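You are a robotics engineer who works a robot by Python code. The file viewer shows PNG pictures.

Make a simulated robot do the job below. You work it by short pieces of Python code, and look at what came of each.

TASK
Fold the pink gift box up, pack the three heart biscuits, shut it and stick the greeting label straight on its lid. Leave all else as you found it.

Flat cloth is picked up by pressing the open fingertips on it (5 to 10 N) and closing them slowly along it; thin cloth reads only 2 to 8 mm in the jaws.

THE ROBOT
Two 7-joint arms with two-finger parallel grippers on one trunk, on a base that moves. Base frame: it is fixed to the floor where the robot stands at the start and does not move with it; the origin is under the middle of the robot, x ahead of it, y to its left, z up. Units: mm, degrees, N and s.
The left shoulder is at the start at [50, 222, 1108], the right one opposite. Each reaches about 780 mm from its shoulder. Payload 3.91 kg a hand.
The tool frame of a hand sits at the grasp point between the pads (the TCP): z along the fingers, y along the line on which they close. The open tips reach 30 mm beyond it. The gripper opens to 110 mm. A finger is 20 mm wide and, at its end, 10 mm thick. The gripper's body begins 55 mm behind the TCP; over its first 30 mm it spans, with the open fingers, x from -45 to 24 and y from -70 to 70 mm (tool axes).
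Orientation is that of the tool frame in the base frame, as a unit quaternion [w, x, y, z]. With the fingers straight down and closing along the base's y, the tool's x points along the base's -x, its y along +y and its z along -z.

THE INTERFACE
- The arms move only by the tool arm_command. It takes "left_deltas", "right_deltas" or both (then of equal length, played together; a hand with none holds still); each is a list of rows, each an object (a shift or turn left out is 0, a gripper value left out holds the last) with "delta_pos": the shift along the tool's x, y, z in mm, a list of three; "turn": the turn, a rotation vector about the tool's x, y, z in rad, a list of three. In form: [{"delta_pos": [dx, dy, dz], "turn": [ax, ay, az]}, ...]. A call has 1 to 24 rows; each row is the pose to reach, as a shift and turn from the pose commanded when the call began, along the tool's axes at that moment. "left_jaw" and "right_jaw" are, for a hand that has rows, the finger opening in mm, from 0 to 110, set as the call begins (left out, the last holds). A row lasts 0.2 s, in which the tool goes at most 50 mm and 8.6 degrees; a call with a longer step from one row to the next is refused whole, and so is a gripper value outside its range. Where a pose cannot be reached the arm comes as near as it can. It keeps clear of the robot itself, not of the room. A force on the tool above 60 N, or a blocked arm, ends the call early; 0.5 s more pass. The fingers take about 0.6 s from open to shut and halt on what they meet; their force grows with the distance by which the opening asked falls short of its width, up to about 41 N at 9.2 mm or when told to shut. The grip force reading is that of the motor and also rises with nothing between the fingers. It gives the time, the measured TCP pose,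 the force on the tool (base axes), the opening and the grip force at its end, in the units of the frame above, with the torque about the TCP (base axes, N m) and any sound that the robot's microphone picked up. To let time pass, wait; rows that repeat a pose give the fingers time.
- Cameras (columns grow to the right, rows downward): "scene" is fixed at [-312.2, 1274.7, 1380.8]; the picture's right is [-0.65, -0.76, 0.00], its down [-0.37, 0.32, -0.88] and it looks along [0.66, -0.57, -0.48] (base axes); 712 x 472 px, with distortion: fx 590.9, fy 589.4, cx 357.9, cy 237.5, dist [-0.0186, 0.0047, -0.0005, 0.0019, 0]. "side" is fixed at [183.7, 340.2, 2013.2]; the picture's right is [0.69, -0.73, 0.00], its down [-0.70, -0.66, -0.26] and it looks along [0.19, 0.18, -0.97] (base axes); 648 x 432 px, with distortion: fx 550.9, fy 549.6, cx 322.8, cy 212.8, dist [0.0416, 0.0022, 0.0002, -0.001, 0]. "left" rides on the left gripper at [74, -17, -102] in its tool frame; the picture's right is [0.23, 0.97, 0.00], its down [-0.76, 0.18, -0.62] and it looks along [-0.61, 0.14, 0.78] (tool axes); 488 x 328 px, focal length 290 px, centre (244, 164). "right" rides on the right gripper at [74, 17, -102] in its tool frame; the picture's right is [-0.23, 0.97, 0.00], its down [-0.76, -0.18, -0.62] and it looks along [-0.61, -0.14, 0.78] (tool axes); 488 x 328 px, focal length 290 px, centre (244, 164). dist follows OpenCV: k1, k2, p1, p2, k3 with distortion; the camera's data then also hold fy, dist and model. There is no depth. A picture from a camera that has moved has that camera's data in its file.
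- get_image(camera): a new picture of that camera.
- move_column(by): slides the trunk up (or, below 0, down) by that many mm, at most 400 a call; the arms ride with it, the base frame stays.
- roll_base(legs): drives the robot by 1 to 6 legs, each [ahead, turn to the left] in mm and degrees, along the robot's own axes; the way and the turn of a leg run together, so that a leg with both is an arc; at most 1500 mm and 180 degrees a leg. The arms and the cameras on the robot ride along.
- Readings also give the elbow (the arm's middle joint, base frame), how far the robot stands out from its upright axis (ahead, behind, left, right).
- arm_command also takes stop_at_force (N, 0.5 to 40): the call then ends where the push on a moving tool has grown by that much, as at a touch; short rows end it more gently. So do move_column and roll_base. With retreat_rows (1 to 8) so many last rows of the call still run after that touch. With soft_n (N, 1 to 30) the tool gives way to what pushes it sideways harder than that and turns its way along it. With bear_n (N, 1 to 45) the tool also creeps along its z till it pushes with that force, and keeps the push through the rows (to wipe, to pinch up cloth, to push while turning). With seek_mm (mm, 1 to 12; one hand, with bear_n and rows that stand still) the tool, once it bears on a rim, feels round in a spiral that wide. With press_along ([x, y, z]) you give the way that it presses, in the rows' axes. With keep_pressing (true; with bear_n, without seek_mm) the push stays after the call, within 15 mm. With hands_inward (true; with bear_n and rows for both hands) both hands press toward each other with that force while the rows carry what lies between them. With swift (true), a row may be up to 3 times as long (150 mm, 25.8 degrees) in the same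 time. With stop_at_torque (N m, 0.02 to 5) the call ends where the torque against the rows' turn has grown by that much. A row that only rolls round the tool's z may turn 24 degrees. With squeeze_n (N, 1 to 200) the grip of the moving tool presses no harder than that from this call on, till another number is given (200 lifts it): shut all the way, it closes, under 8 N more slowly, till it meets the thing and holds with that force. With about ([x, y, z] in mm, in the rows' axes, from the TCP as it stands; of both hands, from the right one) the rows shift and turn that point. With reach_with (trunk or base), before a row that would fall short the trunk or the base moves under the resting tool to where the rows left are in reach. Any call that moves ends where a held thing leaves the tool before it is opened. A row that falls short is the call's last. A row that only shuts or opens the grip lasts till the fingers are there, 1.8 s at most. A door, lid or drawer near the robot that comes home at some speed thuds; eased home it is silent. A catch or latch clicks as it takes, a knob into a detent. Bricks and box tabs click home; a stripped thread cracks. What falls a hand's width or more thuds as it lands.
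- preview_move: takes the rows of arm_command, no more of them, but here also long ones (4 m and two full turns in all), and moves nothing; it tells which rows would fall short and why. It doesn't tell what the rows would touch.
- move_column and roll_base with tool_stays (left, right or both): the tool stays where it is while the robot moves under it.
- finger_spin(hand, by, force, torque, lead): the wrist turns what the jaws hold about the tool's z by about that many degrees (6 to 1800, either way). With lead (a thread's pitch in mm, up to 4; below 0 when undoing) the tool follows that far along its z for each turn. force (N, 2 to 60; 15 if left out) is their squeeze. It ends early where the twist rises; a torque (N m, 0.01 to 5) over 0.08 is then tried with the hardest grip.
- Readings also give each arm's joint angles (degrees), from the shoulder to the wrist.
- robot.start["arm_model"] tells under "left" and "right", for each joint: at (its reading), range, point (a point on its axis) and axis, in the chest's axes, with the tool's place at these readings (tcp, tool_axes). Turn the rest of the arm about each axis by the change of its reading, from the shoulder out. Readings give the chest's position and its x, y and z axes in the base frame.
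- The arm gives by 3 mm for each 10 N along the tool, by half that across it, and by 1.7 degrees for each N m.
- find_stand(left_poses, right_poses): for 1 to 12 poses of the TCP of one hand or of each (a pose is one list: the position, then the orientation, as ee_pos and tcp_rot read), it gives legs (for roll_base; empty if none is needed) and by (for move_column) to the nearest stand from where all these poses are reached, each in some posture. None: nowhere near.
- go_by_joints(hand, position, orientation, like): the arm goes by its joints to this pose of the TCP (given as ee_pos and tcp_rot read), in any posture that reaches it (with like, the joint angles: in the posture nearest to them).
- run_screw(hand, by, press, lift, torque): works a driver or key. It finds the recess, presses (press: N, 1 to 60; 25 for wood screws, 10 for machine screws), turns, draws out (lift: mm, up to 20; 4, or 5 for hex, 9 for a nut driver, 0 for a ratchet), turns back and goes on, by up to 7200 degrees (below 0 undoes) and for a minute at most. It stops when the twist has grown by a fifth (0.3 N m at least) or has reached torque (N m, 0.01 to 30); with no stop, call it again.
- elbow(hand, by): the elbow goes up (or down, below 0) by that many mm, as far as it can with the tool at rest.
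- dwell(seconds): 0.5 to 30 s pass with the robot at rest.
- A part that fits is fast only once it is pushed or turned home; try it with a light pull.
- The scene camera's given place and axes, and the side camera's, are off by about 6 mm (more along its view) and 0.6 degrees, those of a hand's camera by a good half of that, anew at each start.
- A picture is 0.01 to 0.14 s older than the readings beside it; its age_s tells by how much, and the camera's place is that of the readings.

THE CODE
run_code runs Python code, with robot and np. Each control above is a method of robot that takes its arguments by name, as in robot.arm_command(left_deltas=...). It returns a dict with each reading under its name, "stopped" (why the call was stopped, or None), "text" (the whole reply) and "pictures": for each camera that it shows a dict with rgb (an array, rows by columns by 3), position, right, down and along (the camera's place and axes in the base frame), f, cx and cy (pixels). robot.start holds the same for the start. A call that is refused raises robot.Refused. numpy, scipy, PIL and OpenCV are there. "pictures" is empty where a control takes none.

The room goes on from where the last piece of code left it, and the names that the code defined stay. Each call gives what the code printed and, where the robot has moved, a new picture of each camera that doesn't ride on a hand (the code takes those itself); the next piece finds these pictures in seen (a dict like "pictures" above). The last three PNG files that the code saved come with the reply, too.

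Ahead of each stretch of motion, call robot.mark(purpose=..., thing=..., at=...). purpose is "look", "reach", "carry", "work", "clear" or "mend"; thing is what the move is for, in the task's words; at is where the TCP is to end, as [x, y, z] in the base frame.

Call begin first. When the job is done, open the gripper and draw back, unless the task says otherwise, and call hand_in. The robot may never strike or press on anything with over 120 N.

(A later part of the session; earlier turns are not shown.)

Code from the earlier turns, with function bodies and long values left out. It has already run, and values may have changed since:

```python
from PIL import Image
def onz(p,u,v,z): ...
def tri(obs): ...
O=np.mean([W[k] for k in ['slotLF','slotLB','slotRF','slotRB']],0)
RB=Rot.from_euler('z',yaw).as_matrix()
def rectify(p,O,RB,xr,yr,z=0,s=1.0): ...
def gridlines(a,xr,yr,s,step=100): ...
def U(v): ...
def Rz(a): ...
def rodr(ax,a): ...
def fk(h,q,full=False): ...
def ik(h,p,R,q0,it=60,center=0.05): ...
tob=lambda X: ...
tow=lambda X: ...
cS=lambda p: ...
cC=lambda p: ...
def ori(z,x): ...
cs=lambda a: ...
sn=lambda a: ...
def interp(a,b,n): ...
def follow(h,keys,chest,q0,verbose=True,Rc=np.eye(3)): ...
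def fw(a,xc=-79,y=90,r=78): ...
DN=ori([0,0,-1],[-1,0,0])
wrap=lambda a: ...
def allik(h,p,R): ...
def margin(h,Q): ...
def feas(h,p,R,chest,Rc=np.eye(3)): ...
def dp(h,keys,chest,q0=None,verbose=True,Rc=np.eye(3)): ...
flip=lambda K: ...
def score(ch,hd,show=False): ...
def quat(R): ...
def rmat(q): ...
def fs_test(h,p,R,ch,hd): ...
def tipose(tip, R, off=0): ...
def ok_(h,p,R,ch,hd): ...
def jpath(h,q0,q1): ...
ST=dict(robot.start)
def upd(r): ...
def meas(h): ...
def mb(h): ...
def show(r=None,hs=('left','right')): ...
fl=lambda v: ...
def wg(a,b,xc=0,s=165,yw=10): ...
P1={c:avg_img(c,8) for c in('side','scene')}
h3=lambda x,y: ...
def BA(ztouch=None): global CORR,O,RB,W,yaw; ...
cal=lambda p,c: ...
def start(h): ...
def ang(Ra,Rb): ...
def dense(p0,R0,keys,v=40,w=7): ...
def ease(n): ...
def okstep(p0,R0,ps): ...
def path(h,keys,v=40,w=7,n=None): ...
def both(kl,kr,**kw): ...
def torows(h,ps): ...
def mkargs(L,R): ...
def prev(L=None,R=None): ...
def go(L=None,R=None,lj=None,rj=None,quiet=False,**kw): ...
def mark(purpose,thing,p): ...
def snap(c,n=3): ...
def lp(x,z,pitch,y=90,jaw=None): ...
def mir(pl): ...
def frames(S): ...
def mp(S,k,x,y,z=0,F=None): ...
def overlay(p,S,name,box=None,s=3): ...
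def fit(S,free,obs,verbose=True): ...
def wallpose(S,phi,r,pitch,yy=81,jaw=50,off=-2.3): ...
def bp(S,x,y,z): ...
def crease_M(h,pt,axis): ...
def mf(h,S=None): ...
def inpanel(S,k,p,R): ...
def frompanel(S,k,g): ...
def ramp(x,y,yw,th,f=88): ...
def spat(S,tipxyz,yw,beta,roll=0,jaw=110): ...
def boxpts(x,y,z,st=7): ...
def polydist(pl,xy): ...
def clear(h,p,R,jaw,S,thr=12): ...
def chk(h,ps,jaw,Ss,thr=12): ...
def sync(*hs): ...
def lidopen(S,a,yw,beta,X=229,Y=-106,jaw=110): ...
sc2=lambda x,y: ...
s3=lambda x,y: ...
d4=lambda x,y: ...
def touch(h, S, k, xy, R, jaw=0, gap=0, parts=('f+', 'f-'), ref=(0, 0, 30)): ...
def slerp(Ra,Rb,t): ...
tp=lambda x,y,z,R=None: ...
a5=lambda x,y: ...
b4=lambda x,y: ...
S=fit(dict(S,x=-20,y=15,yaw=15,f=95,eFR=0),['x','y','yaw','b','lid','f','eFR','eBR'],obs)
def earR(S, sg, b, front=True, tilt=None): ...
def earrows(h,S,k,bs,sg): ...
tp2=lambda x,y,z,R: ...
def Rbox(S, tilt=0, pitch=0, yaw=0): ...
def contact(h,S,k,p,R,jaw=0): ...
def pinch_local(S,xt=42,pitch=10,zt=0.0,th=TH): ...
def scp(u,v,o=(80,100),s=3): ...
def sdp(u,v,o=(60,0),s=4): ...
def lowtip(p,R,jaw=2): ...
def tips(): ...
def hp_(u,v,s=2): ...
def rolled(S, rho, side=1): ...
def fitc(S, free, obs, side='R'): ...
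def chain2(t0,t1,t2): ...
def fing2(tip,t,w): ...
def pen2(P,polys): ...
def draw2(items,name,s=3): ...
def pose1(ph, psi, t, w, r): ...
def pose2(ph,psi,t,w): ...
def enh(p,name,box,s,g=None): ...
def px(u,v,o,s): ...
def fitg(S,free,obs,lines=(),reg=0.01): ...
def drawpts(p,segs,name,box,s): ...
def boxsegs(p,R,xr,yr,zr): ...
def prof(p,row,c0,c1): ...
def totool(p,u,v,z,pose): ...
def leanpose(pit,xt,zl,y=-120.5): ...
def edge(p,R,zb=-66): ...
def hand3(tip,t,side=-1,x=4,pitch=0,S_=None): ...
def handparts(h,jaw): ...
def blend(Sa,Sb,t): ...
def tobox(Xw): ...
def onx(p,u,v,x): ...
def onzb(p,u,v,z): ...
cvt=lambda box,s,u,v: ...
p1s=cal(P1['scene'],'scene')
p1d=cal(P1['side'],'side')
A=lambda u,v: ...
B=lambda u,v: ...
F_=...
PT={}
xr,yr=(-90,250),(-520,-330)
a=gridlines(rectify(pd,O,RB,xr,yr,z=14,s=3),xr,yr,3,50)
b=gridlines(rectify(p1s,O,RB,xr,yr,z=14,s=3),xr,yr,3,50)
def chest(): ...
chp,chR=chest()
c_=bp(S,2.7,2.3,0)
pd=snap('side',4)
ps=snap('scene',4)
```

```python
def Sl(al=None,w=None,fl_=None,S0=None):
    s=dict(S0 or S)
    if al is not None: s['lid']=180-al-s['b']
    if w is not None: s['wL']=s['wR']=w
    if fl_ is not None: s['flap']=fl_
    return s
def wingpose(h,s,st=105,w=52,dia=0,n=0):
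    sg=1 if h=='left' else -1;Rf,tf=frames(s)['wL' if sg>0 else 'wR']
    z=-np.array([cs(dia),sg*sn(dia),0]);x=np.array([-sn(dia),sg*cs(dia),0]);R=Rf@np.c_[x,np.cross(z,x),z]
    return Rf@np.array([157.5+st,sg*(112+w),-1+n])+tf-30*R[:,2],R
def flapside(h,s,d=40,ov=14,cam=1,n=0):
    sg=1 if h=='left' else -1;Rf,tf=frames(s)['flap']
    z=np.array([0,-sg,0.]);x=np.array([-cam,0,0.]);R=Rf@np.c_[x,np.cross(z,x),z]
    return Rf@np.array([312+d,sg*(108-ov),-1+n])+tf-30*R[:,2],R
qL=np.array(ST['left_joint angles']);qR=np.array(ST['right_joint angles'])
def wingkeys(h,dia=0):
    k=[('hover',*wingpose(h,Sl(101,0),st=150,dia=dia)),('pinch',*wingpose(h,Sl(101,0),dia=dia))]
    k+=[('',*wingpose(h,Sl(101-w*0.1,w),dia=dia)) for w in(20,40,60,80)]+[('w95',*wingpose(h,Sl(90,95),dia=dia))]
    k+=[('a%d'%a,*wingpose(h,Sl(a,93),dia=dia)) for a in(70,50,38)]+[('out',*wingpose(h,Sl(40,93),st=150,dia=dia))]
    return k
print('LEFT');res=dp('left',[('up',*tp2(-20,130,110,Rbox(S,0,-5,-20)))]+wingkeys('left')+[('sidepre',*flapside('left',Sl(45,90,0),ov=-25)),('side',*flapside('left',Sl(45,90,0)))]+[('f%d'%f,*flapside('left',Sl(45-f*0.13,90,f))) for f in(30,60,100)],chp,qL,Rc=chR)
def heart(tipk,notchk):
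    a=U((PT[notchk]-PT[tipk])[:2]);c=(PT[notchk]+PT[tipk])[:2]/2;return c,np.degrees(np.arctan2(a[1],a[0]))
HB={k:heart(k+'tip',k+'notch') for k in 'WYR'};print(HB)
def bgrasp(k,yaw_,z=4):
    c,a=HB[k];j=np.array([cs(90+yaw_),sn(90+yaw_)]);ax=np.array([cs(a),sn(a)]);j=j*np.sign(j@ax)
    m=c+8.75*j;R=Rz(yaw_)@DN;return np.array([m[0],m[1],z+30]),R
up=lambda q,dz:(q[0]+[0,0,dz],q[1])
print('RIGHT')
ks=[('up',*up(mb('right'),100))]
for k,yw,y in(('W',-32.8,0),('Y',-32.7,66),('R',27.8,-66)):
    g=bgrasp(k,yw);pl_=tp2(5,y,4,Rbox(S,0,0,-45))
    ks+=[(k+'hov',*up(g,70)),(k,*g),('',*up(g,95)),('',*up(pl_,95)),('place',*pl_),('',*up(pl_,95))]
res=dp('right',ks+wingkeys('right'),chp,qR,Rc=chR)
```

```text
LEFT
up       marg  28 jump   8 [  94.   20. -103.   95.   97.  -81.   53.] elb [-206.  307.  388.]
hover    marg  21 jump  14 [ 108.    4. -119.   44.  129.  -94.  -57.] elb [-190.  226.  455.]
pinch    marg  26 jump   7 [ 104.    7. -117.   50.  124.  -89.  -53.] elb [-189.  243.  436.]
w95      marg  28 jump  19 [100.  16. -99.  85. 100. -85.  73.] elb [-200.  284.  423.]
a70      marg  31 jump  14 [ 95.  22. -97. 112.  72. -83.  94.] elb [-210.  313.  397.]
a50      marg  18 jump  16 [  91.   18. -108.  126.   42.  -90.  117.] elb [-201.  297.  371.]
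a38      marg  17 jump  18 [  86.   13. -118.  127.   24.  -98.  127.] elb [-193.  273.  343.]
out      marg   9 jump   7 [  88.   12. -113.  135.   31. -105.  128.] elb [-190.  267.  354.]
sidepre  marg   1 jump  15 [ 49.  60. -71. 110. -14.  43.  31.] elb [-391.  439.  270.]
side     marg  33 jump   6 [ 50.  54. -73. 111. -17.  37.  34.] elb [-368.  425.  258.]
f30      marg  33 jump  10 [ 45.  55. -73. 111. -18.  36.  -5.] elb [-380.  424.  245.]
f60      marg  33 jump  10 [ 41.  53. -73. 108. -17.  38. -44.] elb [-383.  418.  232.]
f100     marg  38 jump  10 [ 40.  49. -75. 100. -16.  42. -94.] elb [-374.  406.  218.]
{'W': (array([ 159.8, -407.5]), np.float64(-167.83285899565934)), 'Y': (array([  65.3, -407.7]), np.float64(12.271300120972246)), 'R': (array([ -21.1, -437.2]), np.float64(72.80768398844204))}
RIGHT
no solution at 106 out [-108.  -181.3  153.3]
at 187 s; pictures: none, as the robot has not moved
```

```python
fwd=chR[:,0]*[1,1,0]
def best(h,p,R,cp_):
    Q,EB,m=feas(h,p,R,cp_,chR);sg=1 if h=='left' else -1
    k=(Q[:,4]>-30)&(Q[:,5]<0) if len(Q) else []
    return int(m[k].max()) if len(Q) and k.any() else -1
for back,dz in((0,0),(30,0),(60,0),(0,-80),(30,-80),(0,-160)):
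    cp_=chp-back*fwd+[0,0,dz]
    for dia in(0,15,30):
        print(back,dz,dia,[[best(h,p,R,cp_) for n_,p,R in wingkeys(h,dia) if n_] for h in('left','right')])
```

```text
0 0 0 [[22, 26, 36, 32, 17, 16, 9], [21, 24, 35, 18, 2, 1, -1]]
0 0 15 [[28, 33, 39, 23, 15, 12, 9], [23, 28, 30, 7, -1, 4, -1]]
0 0 30 [[32, 36, 33, 17, 10, 0, -1], [23, 29, 18, 1, 2, 12, 1]]
30 0 0 [[-1, 20, 34, 38, 23, 21, 13], [18, 23, 34, 25, 8, 6, -1]]
30 0 15 [[22, 28, 38, 28, 20, 19, 12], [20, 25, 38, 14, 4, 8, -1]]
30 0 30 [[27, 32, 38, 22, 18, 6, 0], [19, 24, 25, 7, 7, 16, 4]]
60 0 0 [[-1, -1, 31, 40, 28, 25, 17], [-1, 15, 33, 32, 14, 11, 2]]
60 0 15 [[-1, -1, 37, 34, 25, 26, 17], [-1, -1, 39, 21, 10, 13, 2]]
60 0 30 [[-1, 17, 38, 28, 23, 13, 6], [-1, -1, 32, 13, 11, 20, 8]]
0 -80 0 [[12, 20, 32, 34, 15, 10, 5], [13, 19, 30, 20, -1, -1, -1]]
0 -80 15 [[20, 25, 37, 23, 10, 10, 3], [15, 22, 34, 8, -1, -1, -1]]
0 -80 30 [[25, 30, 35, 15, 10, 1, 1], [16, 22, 20, -1, -1, -1, -1]]
30 -80 0 [[-1, 11, 31, 39, 20, 15, 9], [7, 16, 28, 27, 5, -1, -1]]
30 -80 15 [[-1, 20, 36, 29, 15, 14, 7], [8, 17, 35, 14, -1, -1, -1]]
30 -80 30 [[19, 25, 38, 20, 14, 5, 4], [7, 17, 27, 4, -1, 2, -1]]
0 -160 0 [[-1, 8, 28, 38, 17, 9, 6], [1, 10, 23, 26, 2, -1, -1]]
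0 -160 15 [[3, 16, 34, 28, 10, 5, 2], [2, 12, 31, 13, -1, -1, -1]]
0 -160 30 [[15, 22, 36, 18, 6, 7, 1], [4, 13, 27, 2, -1, -1, -1]]
at 187 s; pictures: none, as the robot has not moved
```

```python
S=Sl(101.5,0)
pL_,RL_=mb('left');pR_,RR_=mb('right')
hovL=wingpose('left',S,st=152)
kl=[(pL_+[0,0,22],RL_,30),(*tp2(-40,121,92,Rbox(S,0,-14,-3)),40),(*tp2(10,150,190,Rbox(S,0,-10,-45)),45),(*tp2(70,164,232,Rbox(S,0,-10,-78)),40),(*hovL,30)]
gRd=bgrasp('R',27.8)
kr=[(pR_+[0,0,30],RR_,35),(pR_+[0,-4,92],RR_,42),(np.array([-40,-300,135.]),Rz(18)@DN,45),(*up(gRd,62),40)]
L,R=both(kl,kr);print(len(L))
chk('left',L,30,S,8);chk('right',R,68,S,8);prev(L,R)
```

```text
18
left 0 [('f+', 'table', 6), ('f+', 'eFL', 6), ('f-', 'table', 6), ('f-', 'base', 4), ('body', 'eBL', 2), ('body', 'oL', 2), ('body', 'sL', -1), ('body', 'iL', 2)]
PREVIEW 18 18 every row is in reach
at 187 s; pictures: scene, side
```

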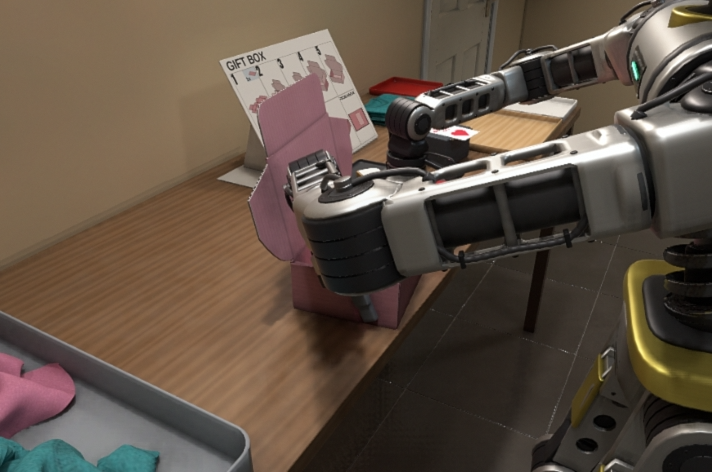

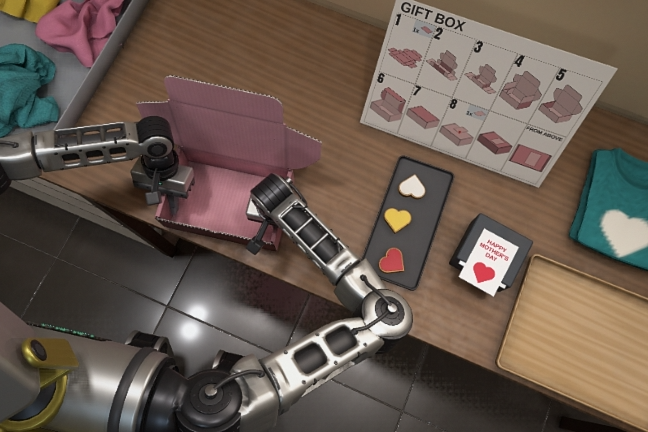

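```python
L=[start('left')]+L;R=[start('right')]+R
mark('reach','red heart biscuit',R[-1][0])
r=go(L=L,R=R,lj=30,rj=68)
pr=snap('right');pl=snap('left');enh(pr,'a.png',(0,0,488,328),2);overlay(pl,S,'b.png',None,2)
```

```text
> left joints allow a turn about the tool's z of: [120.0, -230.0]
  > right joints allow a turn about the tool's z of: [170.0, -170.0]
t=191.8 left: tcp [ 48.  124.8 256.1] z [-0.19, -0.04, -0.98] x [-0.18, 0.98, -0.0] F [-0.3 -0.2  0.2] T [-0.0, -0.04, 0.04] jaw 29.8 0.1 q [96, 7, -87, 43, 98, -106, -52]
t=191.8 right: tcp [ -21.7 -428.6   98. ] z [0.0, -0.01, -1.0] x [-0.88, -0.47, 0.0] F [ 0.2 -0.1  1.1] T [0.02, 0.0, 0.01] jaw 67.6 0.1 q [55, 82, -67, 100, 83, -79, 1]
at 192 s; pictures: scene, side, a.png, b.png
```

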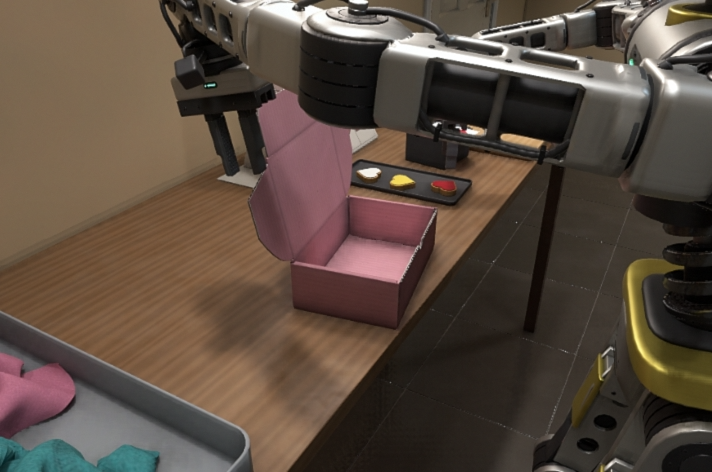

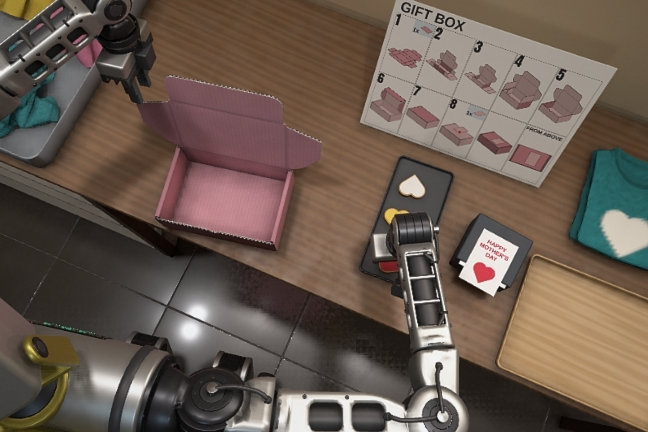

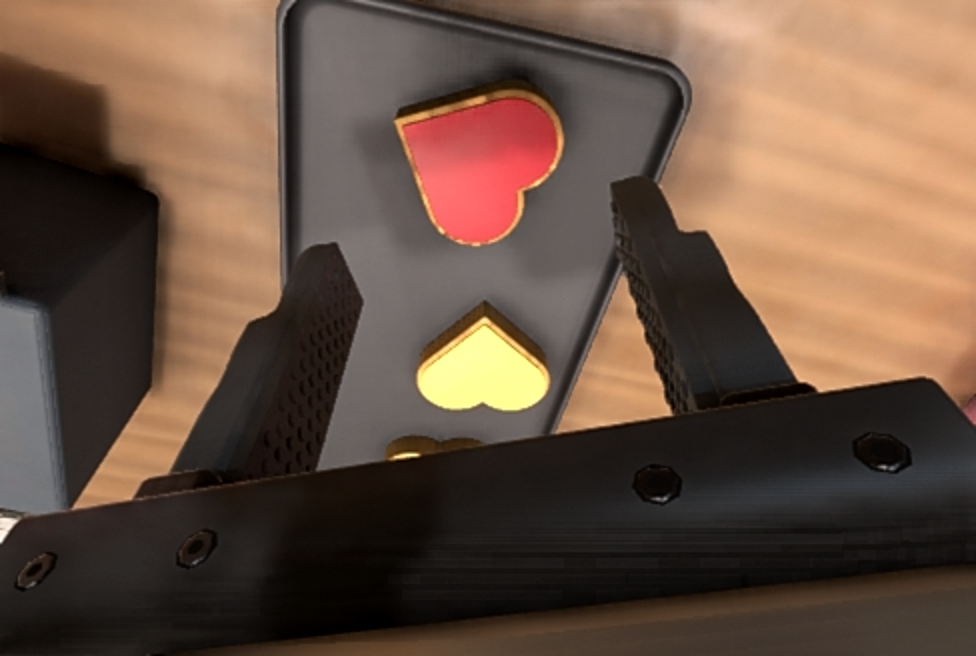

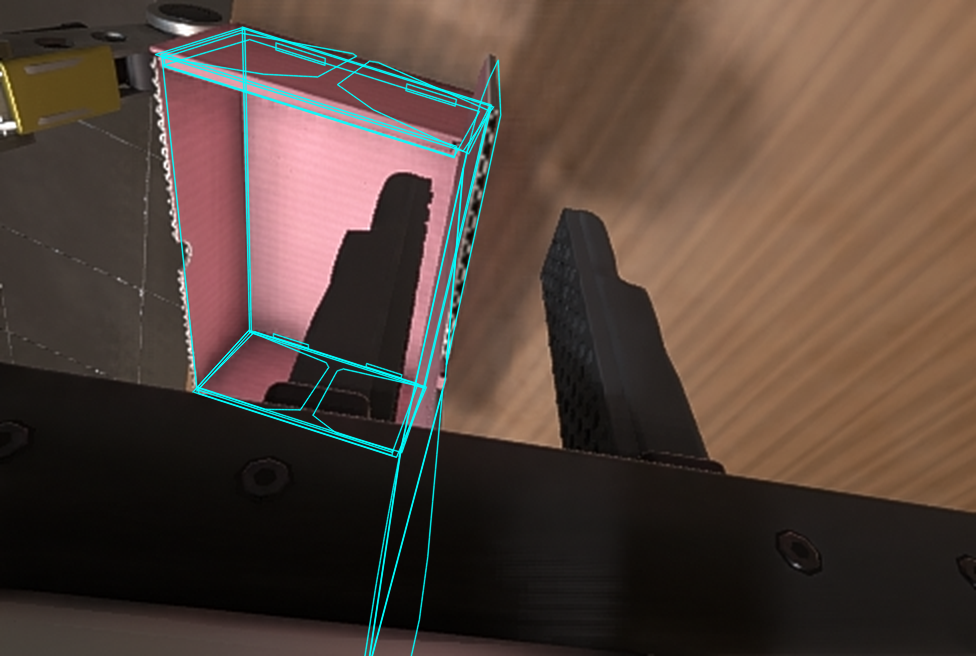

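```python
prA=pr
H=lambda u,v:(prA,*cvt((0,0),2,u,v))
A=lambda u,v:(p1d,*cvt((355,145),6,u,v))
for k,uv in {'Rtip':(394,121),'Rnotch':(523,192),'Ytip':(485,315),'Ynotch':(484,404)}.items():
    X,e=tri([A(*F_[k][0]),B(*F_[k][1]),H(*uv)]);print(k,tob(X),np.round(e,1),'onz13',tob(onz(*H(*uv),tow([0,0,13])[2])),PT[k])
xr,yr=(-80,130),(-510,-340)
a=gridlines(rectify(prA,O,RB,xr,yr,z=13,s=4),xr,yr,4,50);b=gridlines(rectify(p1d,O,RB,xr,yr,z=13,s=4),xr,yr,4,50)
Image.fromarray(np.hstack([a,b])).save('a.png');enh(prA,'b.png',(180,30,300,130),9)
```

```text
Rtip [ -28.9 -459.5   15.2] [0.8 0.7 1.2] onz13 [ -29.2 -459.    13. ] [ -28.2 -460.2   15.1]
Rnotch [ -14.9 -413.1   13.6] [1.2 1.5 1.7] onz13 [ -16.2 -412.2   13. ] [ -13.9 -414.1   13.3]
Ytip [  40.8 -412.2   11.3] [0.9 0.7 1.1] onz13 [  38.7 -411.7   13. ] [  41.3 -413.    11.1]
Ynotch [  88.5 -401.1   14. ] [1.5 0.7 1.7] onz13 [  88.3 -399.6   13. ] [  89.3 -402.5   13.6]
at 192 s; pictures: a.png, b.png
```

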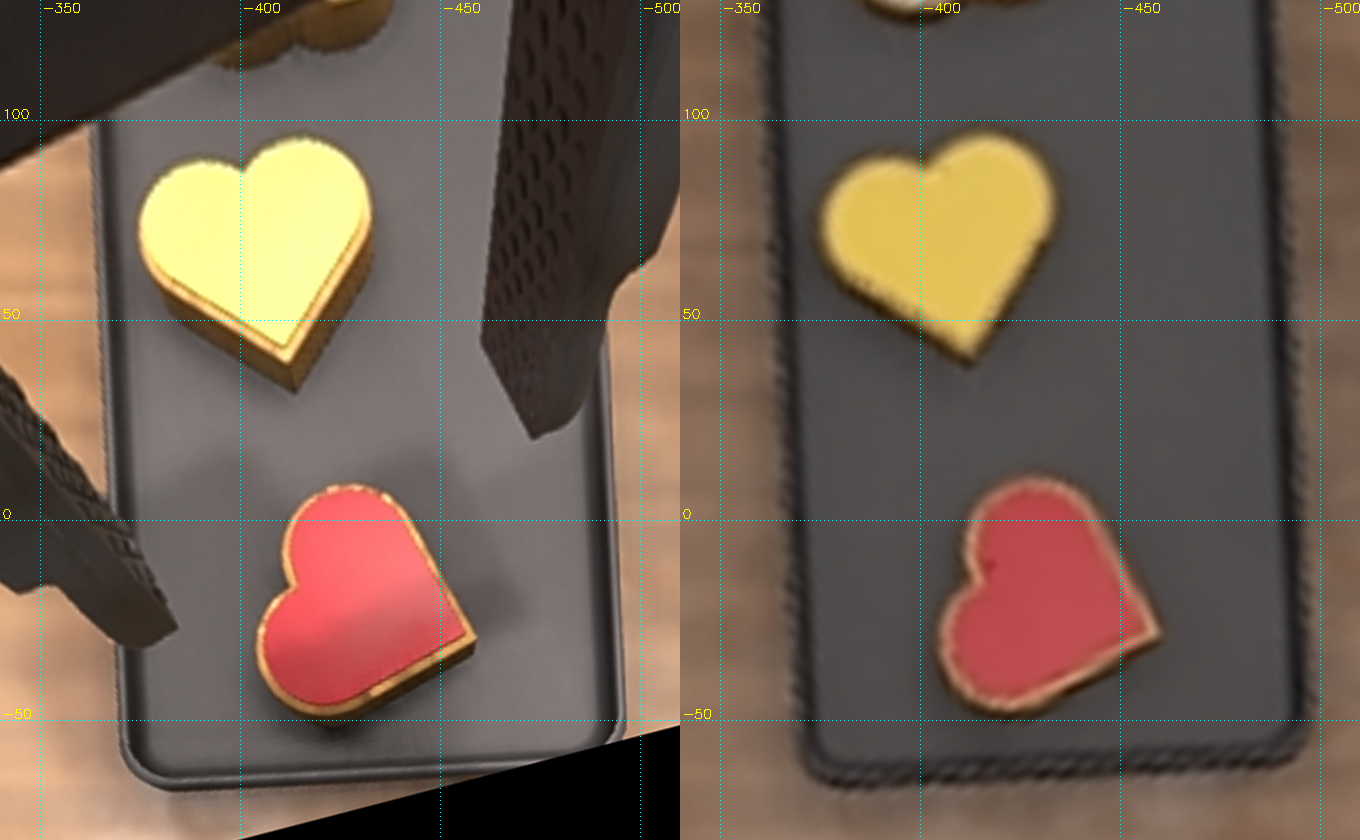

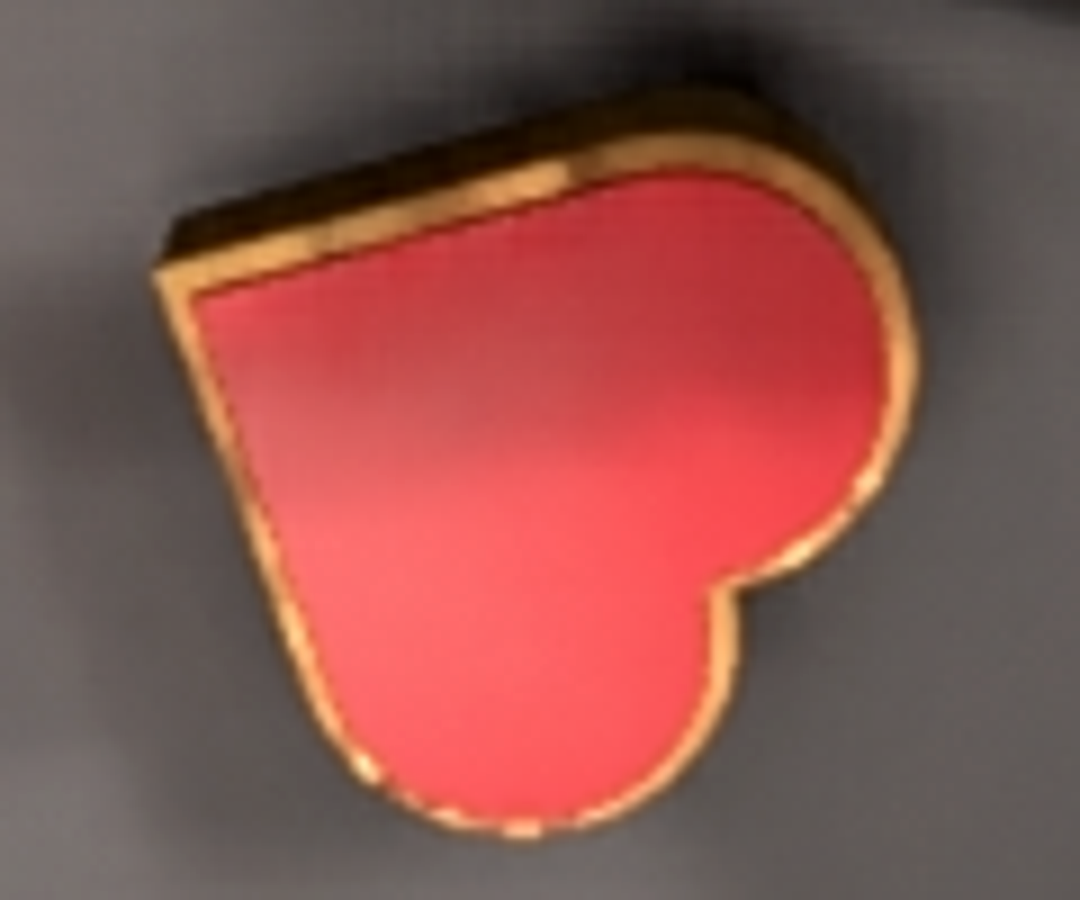

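```python
for k in HB: HB[k]=(HB[k][0]+[-1.5,1.4],HB[k][1])
gRd=bgrasp('R',28.5,z=3)
R=path('right',[(*up(gRd,25),30),(*gRd,14)])
mark('reach','red heart biscuit',gRd[0])
r=go(R=R,quiet=True);show(None,('right',))
if not r['stopped'] and ST['right_ft_force'][2]<5:
    r=go(R=[gRd],rj=0,squeeze_n=10,quiet=True);show(None,('right',))
pr=snap('right');enh(pr,'a.png',(0,0,488,328),2)
```

```text
> right joints allow a turn about the tool's z of: [170.0, -170.0]
t=193.2 right: tcp [ -24.2 -427.9   34.3] z [0.0, -0.01, -1.0] x [-0.88, -0.48, 0.0] F [0.1 1.1 0.7] T [0.01, -0.03, 0.01] jaw 67.6 0.1 q [49, 78, -71, 96, 79, -70, 0]
  > right joints allow a turn about the tool's z of: [170.0, -170.0]
t=194.8 right: tcp [ -25.4 -428.    33.3] z [0.0, -0.01, -1.0] x [-0.88, -0.48, 0.0] F [1.  0.2 0. ] T [-0.01, 0.01, -0.02] jaw 50.0 10.7 q [49, 78, -70, 96, 79, -70, 0]
at 195 s; pictures: scene, side, a.png
```

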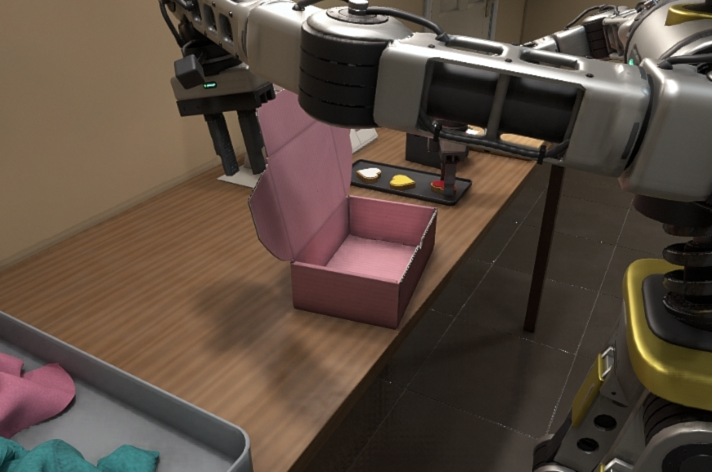

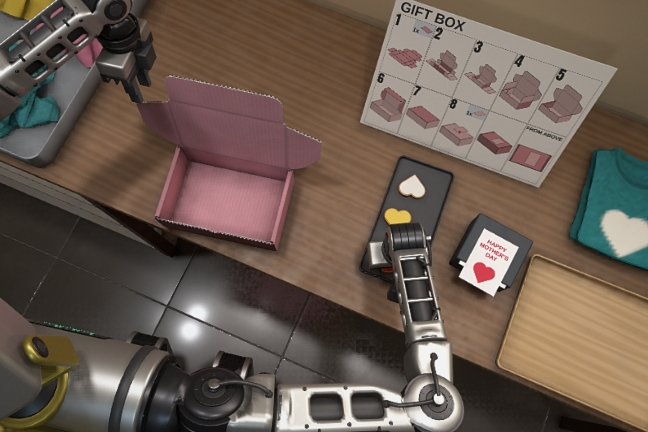

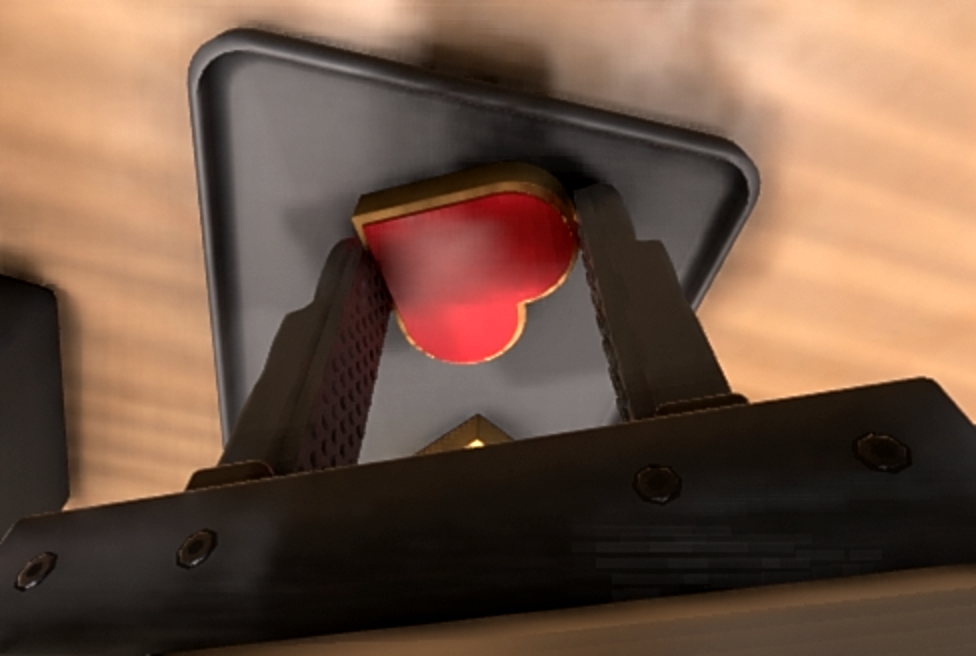

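```python
RP=Rbox(S,0,0,-45)
def carrykeys(g,xb,yb,zt=1.5):
    Rm=lambda t:slerp(g[1],RP,t)
    w=tp2(min(xb,5),-135,104,RP)[0]
    mid=g[0]*0.55+w*0.45;mid[2]=30+82
    ks=[(g[0]+[0,2,22],g[1],22),(mid,Rm(0.35),44),(w,Rm(0.8),46)]
    if yb>30: ks+=[(*tp2(xb-2,-45,99,Rm(0.96)),46),(*tp2(xb,yb-16,55,RP),42)]
    elif yb>-30: ks+=[(*tp2(xb,-55,99,Rm(0.96)),44),(*tp2(xb,yb-8,55,RP),40)]
    else: ks+=[(*tp2(xb,yb-14,98,RP),40),(*tp2(xb,yb,60,RP),36)]
    return ks+[(*tp2(xb,yb,20,RP),32),(*tp2(xb,yb,zt,RP),12)]
R=path('right',carrykeys(gRd,11,68));print(len(R));chk('right',R,60,S,9);prev(None,R)
```

```text
18
right 0 [('f+', 'tray', -4), ('f-', 'tray', -4)]
right 15 [('f+', 'sL', 7), ('f+', 'iL', 7)]
right 16 [('f+', 'table', 6), ('f+', 'base', 4), ('f+', 'sL', 7), ('f+', 'iL', 7), ('f-', 'table', 6), ('f-', 'base', 4)]
right 17 [('f+', 'table', 3), ('f+', 'base', 1), ('f+', 'sL', 8), ('f+', 'iL', 7), ('f-', 'table', 3), ('f-', 'base', 1), ('body', 'sL', 8), ('body', 'iL', 8)]
PREVIEW 0 18 every row is in reach
at 195 s; pictures: scene, side
```

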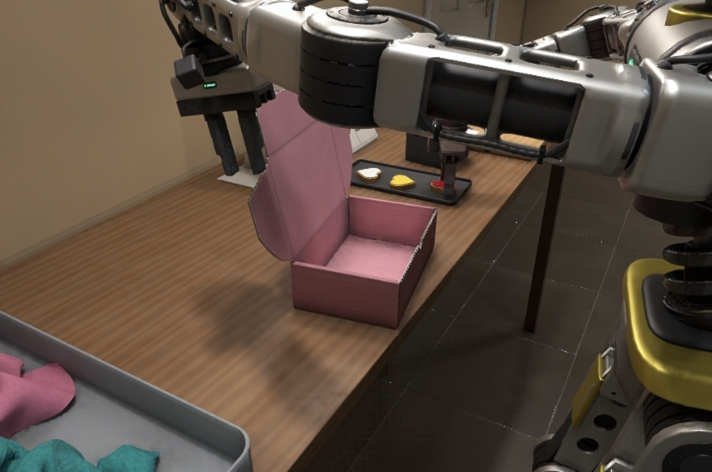

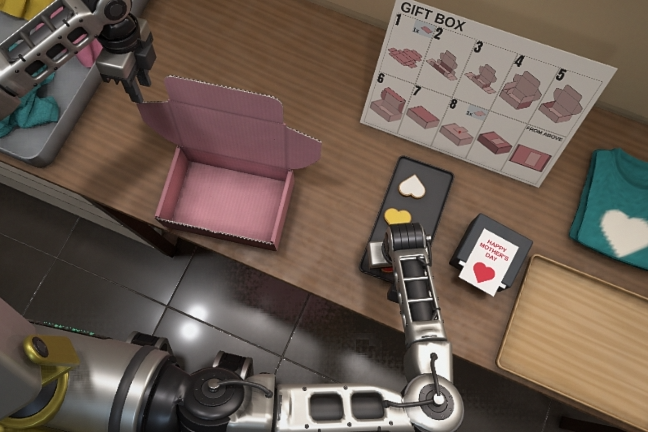

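```python
mark('carry','red heart biscuit',R[-1][0])
r=go(R=R,quiet=True);show(r,('right',));tips()
pr=snap('right');overlay(pr,S,'a.png',None,2)
```

```text
> right joints allow a turn about the tool's z of: [100.0, -290.0]
  > right joints allow a turn about the tool's z of: [100.0, -290.0]
t=198.7 right: tcp [-39.    9.4  34.2] z [-0.0, -0.01, -1.0] x [-0.82, 0.57, -0.0] F [-0.8 -2.4  6.2] T [-0.06, 0.07, 0.08] jaw 50.0 9.8 q [60, 13, -77, 82, 60, -91, 111]
left tip [113.1 164.1 227. ]
right tip [13.2 66.1  4.2]
at 199 s; pictures: scene, side, a.png
```

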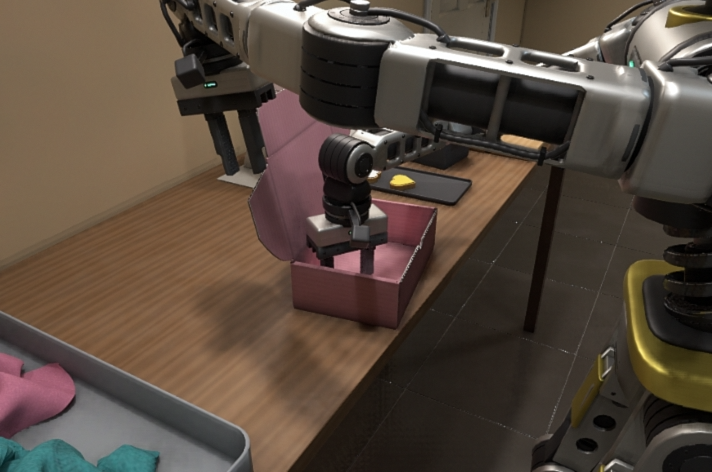

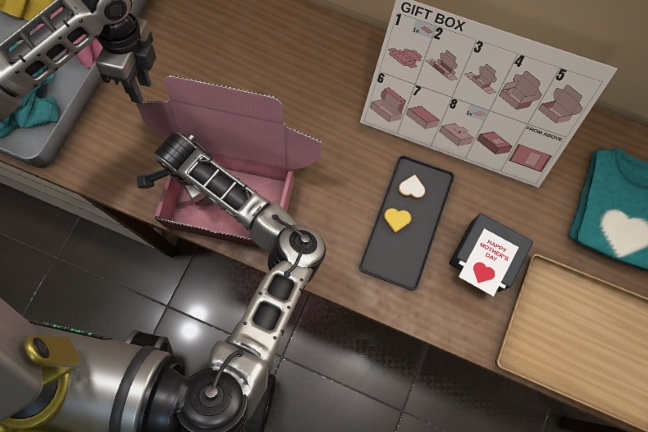

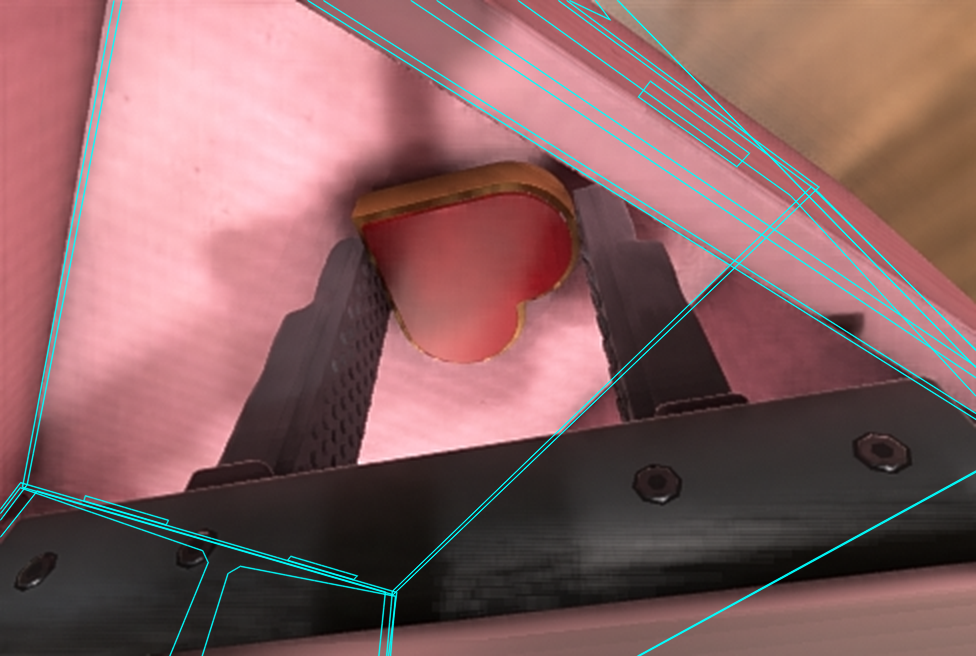

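```python
def fetchkeys(g,xb,yb):
    Rm=lambda t:slerp(RP,g[1],t)
    ks=[(*tp2(xb,yb,22,RP),22)]
    if yb>30: ks+=[(*tp2(xb-2,yb-16,58,RP),40),(*tp2(5,-45,96,Rm(0.1)),46)]
    else: ks+=[(*tp2(xb-2,yb-8,58,RP),40),(*tp2(5,-55,96,Rm(0.1)),44)]
    ks+=[(*tp2(0,-140,102,Rm(0.3)),46),(*tp2(12,-255,88,Rm(0.6)),46)]
    d=U((tp2(12,-255,88,RP)[0]-g[0])*[1,1,0])
    return ks+[(g[0]+d*22+[0,0,50],g[1],44),(*up(g,22),30),(*g,13)]
gW=bgrasp('W',-32.8,z=3)
R=[start('right')]+path('right',fetchkeys(gW,11,68));print(len(R));chk('right',R,65,S,9);t=prev(None,R)
if 'every row is in reach' in t:
    mark('reach','white heart biscuit',gW[0])
    r=go(R=R,rj=65,quiet=True);show(None,('right',))
    pr=snap('right');enh(pr,'a.png',(0,0,488,328),2)
```

```text
18
right 0 [('f+', 'table', 3), ('f+', 'base', 1), ('f+', 'sL', 6), ('f+', 'iL', 6), ('f-', 'table', 3), ('f-', 'base', 1), ('body', 'sL', 7), ('body', 'iL', 7)]
right 1 [('f+', 'sL', 6), ('f+', 'iL', 6)]
right 15 [('f+', 'tray', -2), ('f-', 'tray', -2)]
right 16 [('f+', 'table', 8), ('f+', 'tray', -12), ('f-', 'table', 8), ('f-', 'tray', -12)]
right 17 [('f+', 'table', 5), ('f+', 'tray', -15), ('f-', 'table', 5), ('f-', 'tray', -15)]
PREVIEW 0 18 every row is in reach
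  > right joints allow a turn about the tool's z of: [140.0, -200.0]
t=203.1 right: tcp [ 155.3 -411.6   33.5] z [0.0, -0.0, -1.0] x [-0.84, 0.54, -0.0] F [-0.1  0.   0.4] T [-0.01, -0.02, 0.0] jaw 65.5 0.0 q [67, 37, -62, 27, 70, -80, 31]
at 203 s; pictures: scene, side, a.png
```

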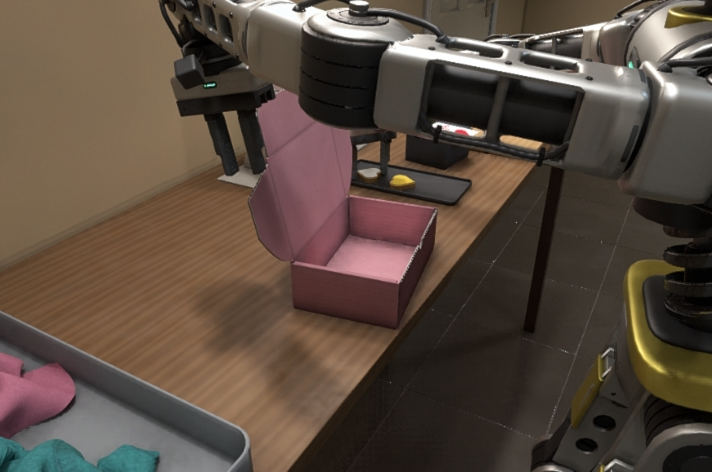

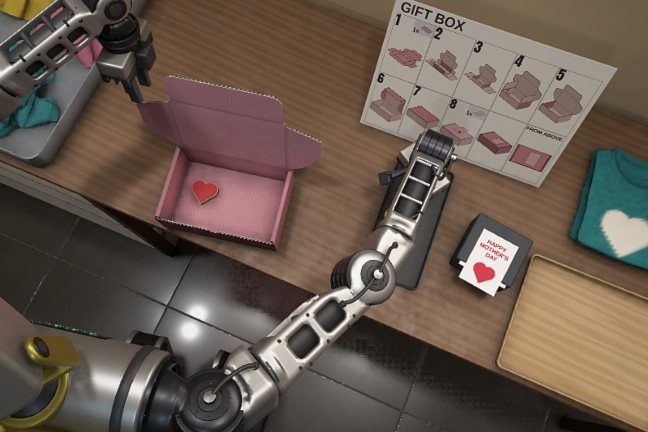

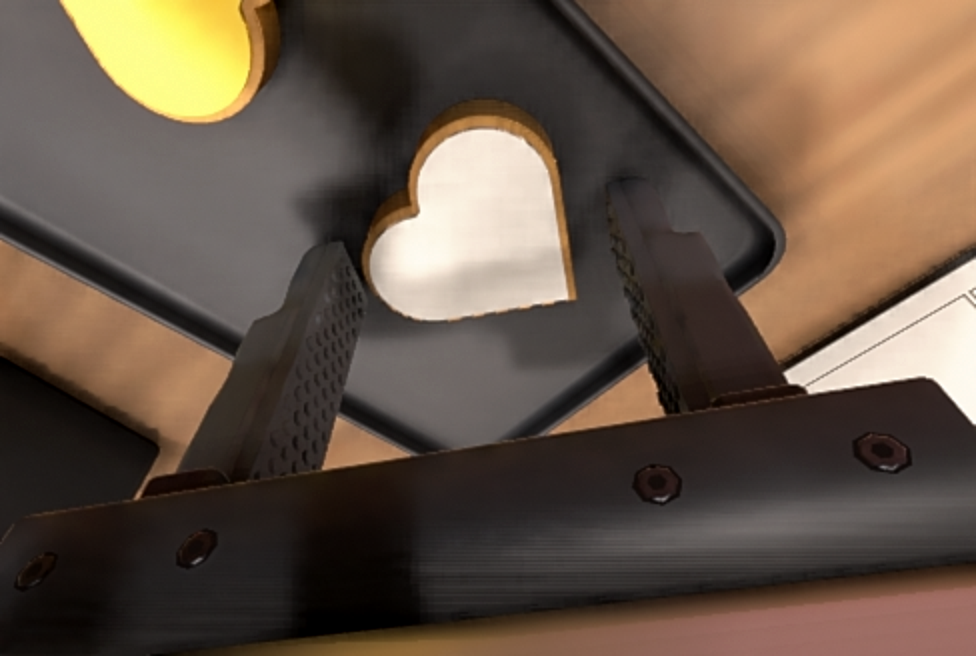

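```python
r=go(R=[gW],rj=0,squeeze_n=10,quiet=True);show(None,('right',))
if 47<ST['right_grip_width']<54:
    ks=carrykeys(gW,7,-9,3.5)
    ks[1]=(tp2(15,-262,84,RP)[0],ks[1][1],44)
    R=path('right',ks);print(len(R));chk('right',R,52,S,9);t=prev(None,R)
    if 'every row is in reach' in t:
        mark('carry','white heart biscuit',R[-1][0])
        r=go(R=R,quiet=True);show(r,('right',));tips()
pr=snap('right');enh(pr,'a.png',(0,0,488,328),2)
```

```text
> right joints allow a turn about the tool's z of: [140.0, -200.0]
t=204.5 right: tcp [ 155.3 -411.8   33.6] z [0.0, -0.0, -1.0] x [-0.84, 0.54, -0.0] F [-0.5 -0.1  0.1] T [-0.03, -0.01, -0.02] jaw 50.4 10.2 q [67, 37, -62, 27, 70, -80, 31]
18
right 0 [('f+', 'tray', -5), ('f-', 'tray', -5)]
right 16 [('f+', 'table', 7), ('f+', 'base', 5), ('f-', 'table', 7), ('f-', 'base', 5)]
right 17 [('f+', 'table', 5), ('f+', 'base', 3), ('f-', 'table', 5), ('f-', 'base', 3)]
PREVIEW 0 18 every row is in reach
  > right joints allow a turn about the tool's z of: [90.0, -280.0]
  > right joints allow a turn about the tool's z of: [90.0, -280.0]
t=208.6 right: tcp [-31.3 -65.7  35.1] z [-0.0, -0.01, -1.0] x [-0.82, 0.57, -0.0] F [ 0.3  0.4 -0.2] T [0.03, -0.04, -0.03] jaw 50.3 10.6 q [57, 26, -74, 92, 60, -92, 107]
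left tip [113.6 164.5 226.6]
right tip [ 7.5 -9.2  5.1]
at 209 s; pictures: scene, side, a.png
```

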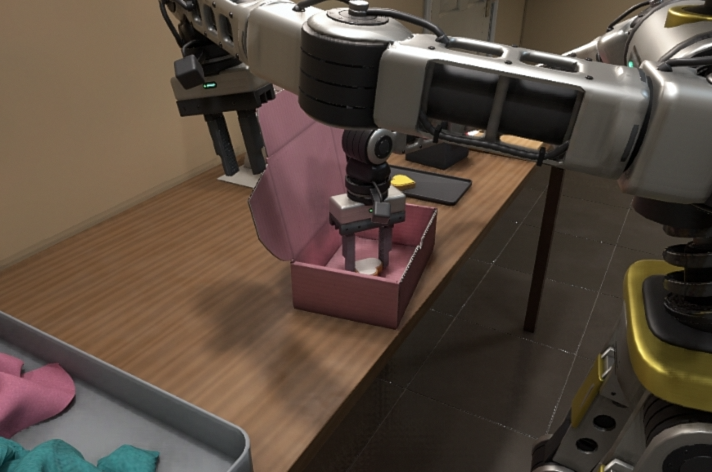

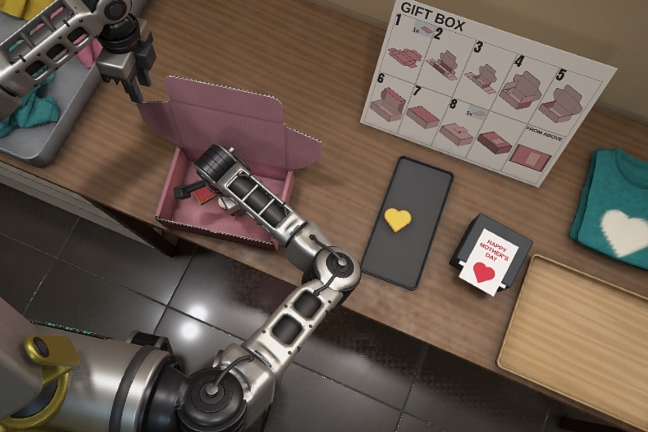

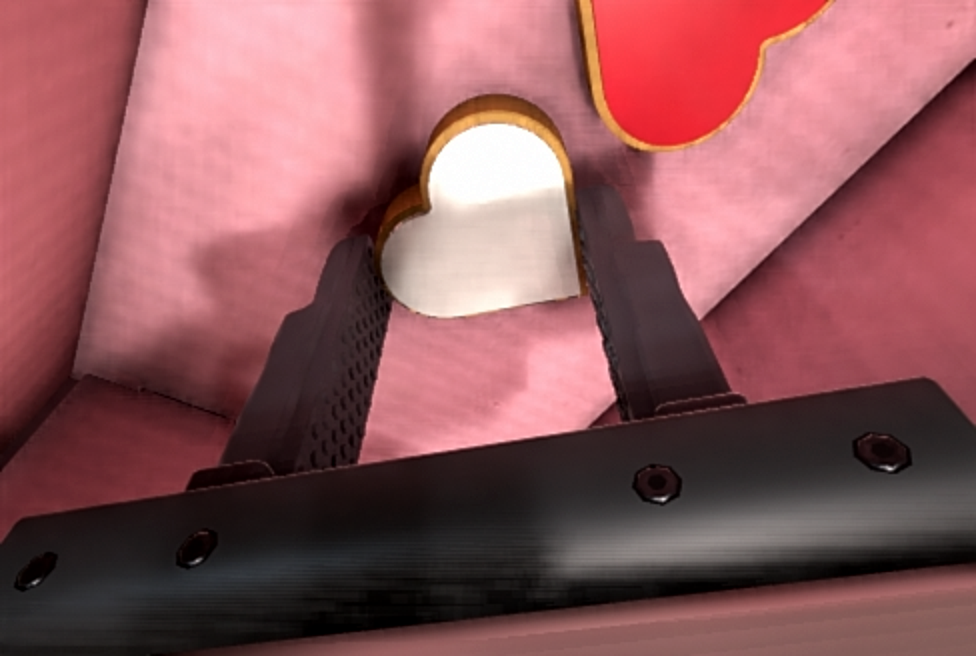

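```python
gY=bgrasp('Y',57.3,z=3)
ks=fetchkeys(gY,7,-9);Rm=lambda t:slerp(RP,gY[1],t)
ks[1]=(ks[1][0],Rm(0.06),40);ks[2]=(ks[2][0],Rm(0.24),44);ks[3]=(ks[3][0],Rm(0.5),46);ks[4]=(ks[4][0],Rm(0.78),46)
q=up(start('right'),-0.8)
R=[q]+path('right',ks,w=8);print(len(R));chk('right',R,65,S,9);t=prev(None,R)
if 'every row is in reach' in t:
    mark('reach','yellow heart biscuit',gY[0])
    r=go(R=R,rj=65,quiet=True);show(None,('right',))
    pr=snap('right');enh(pr,'a.png',(0,0,488,328),2)
```

```text
22
right 0 [('f+', 'table', 5), ('f+', 'base', 3), ('f-', 'table', 5), ('f-', 'base', 3)]
right 18 [('f+', 'tray', 8), ('f-', 'tray', 8)]
right 19 [('f+', 'tray', -5), ('f-', 'tray', -5)]
right 20 [('f+', 'table', 8), ('f+', 'tray', -12), ('f-', 'table', 8), ('f-', 'tray', -12)]
right 21 [('f+', 'table', 5), ('f+', 'tray', -15), ('f-', 'table', 5), ('f-', 'tray', -15)]
PREVIEW 0 22 every row is in reach
  > right joints allow a turn about the tool's z of: [210.0, -130.0]
t=213.5 right: tcp [  74.5 -408.6   35.2] z [-0.0, -0.0, -1.0] x [-0.54, -0.84, 0.0] F [ 0.   0.1 -0.2] T [0.02, 0.02, 0.01] jaw 65.3 0.2 q [60, 60, -72, 70, 79, -77, -38]
at 214 s; pictures: scene, side, a.png
```

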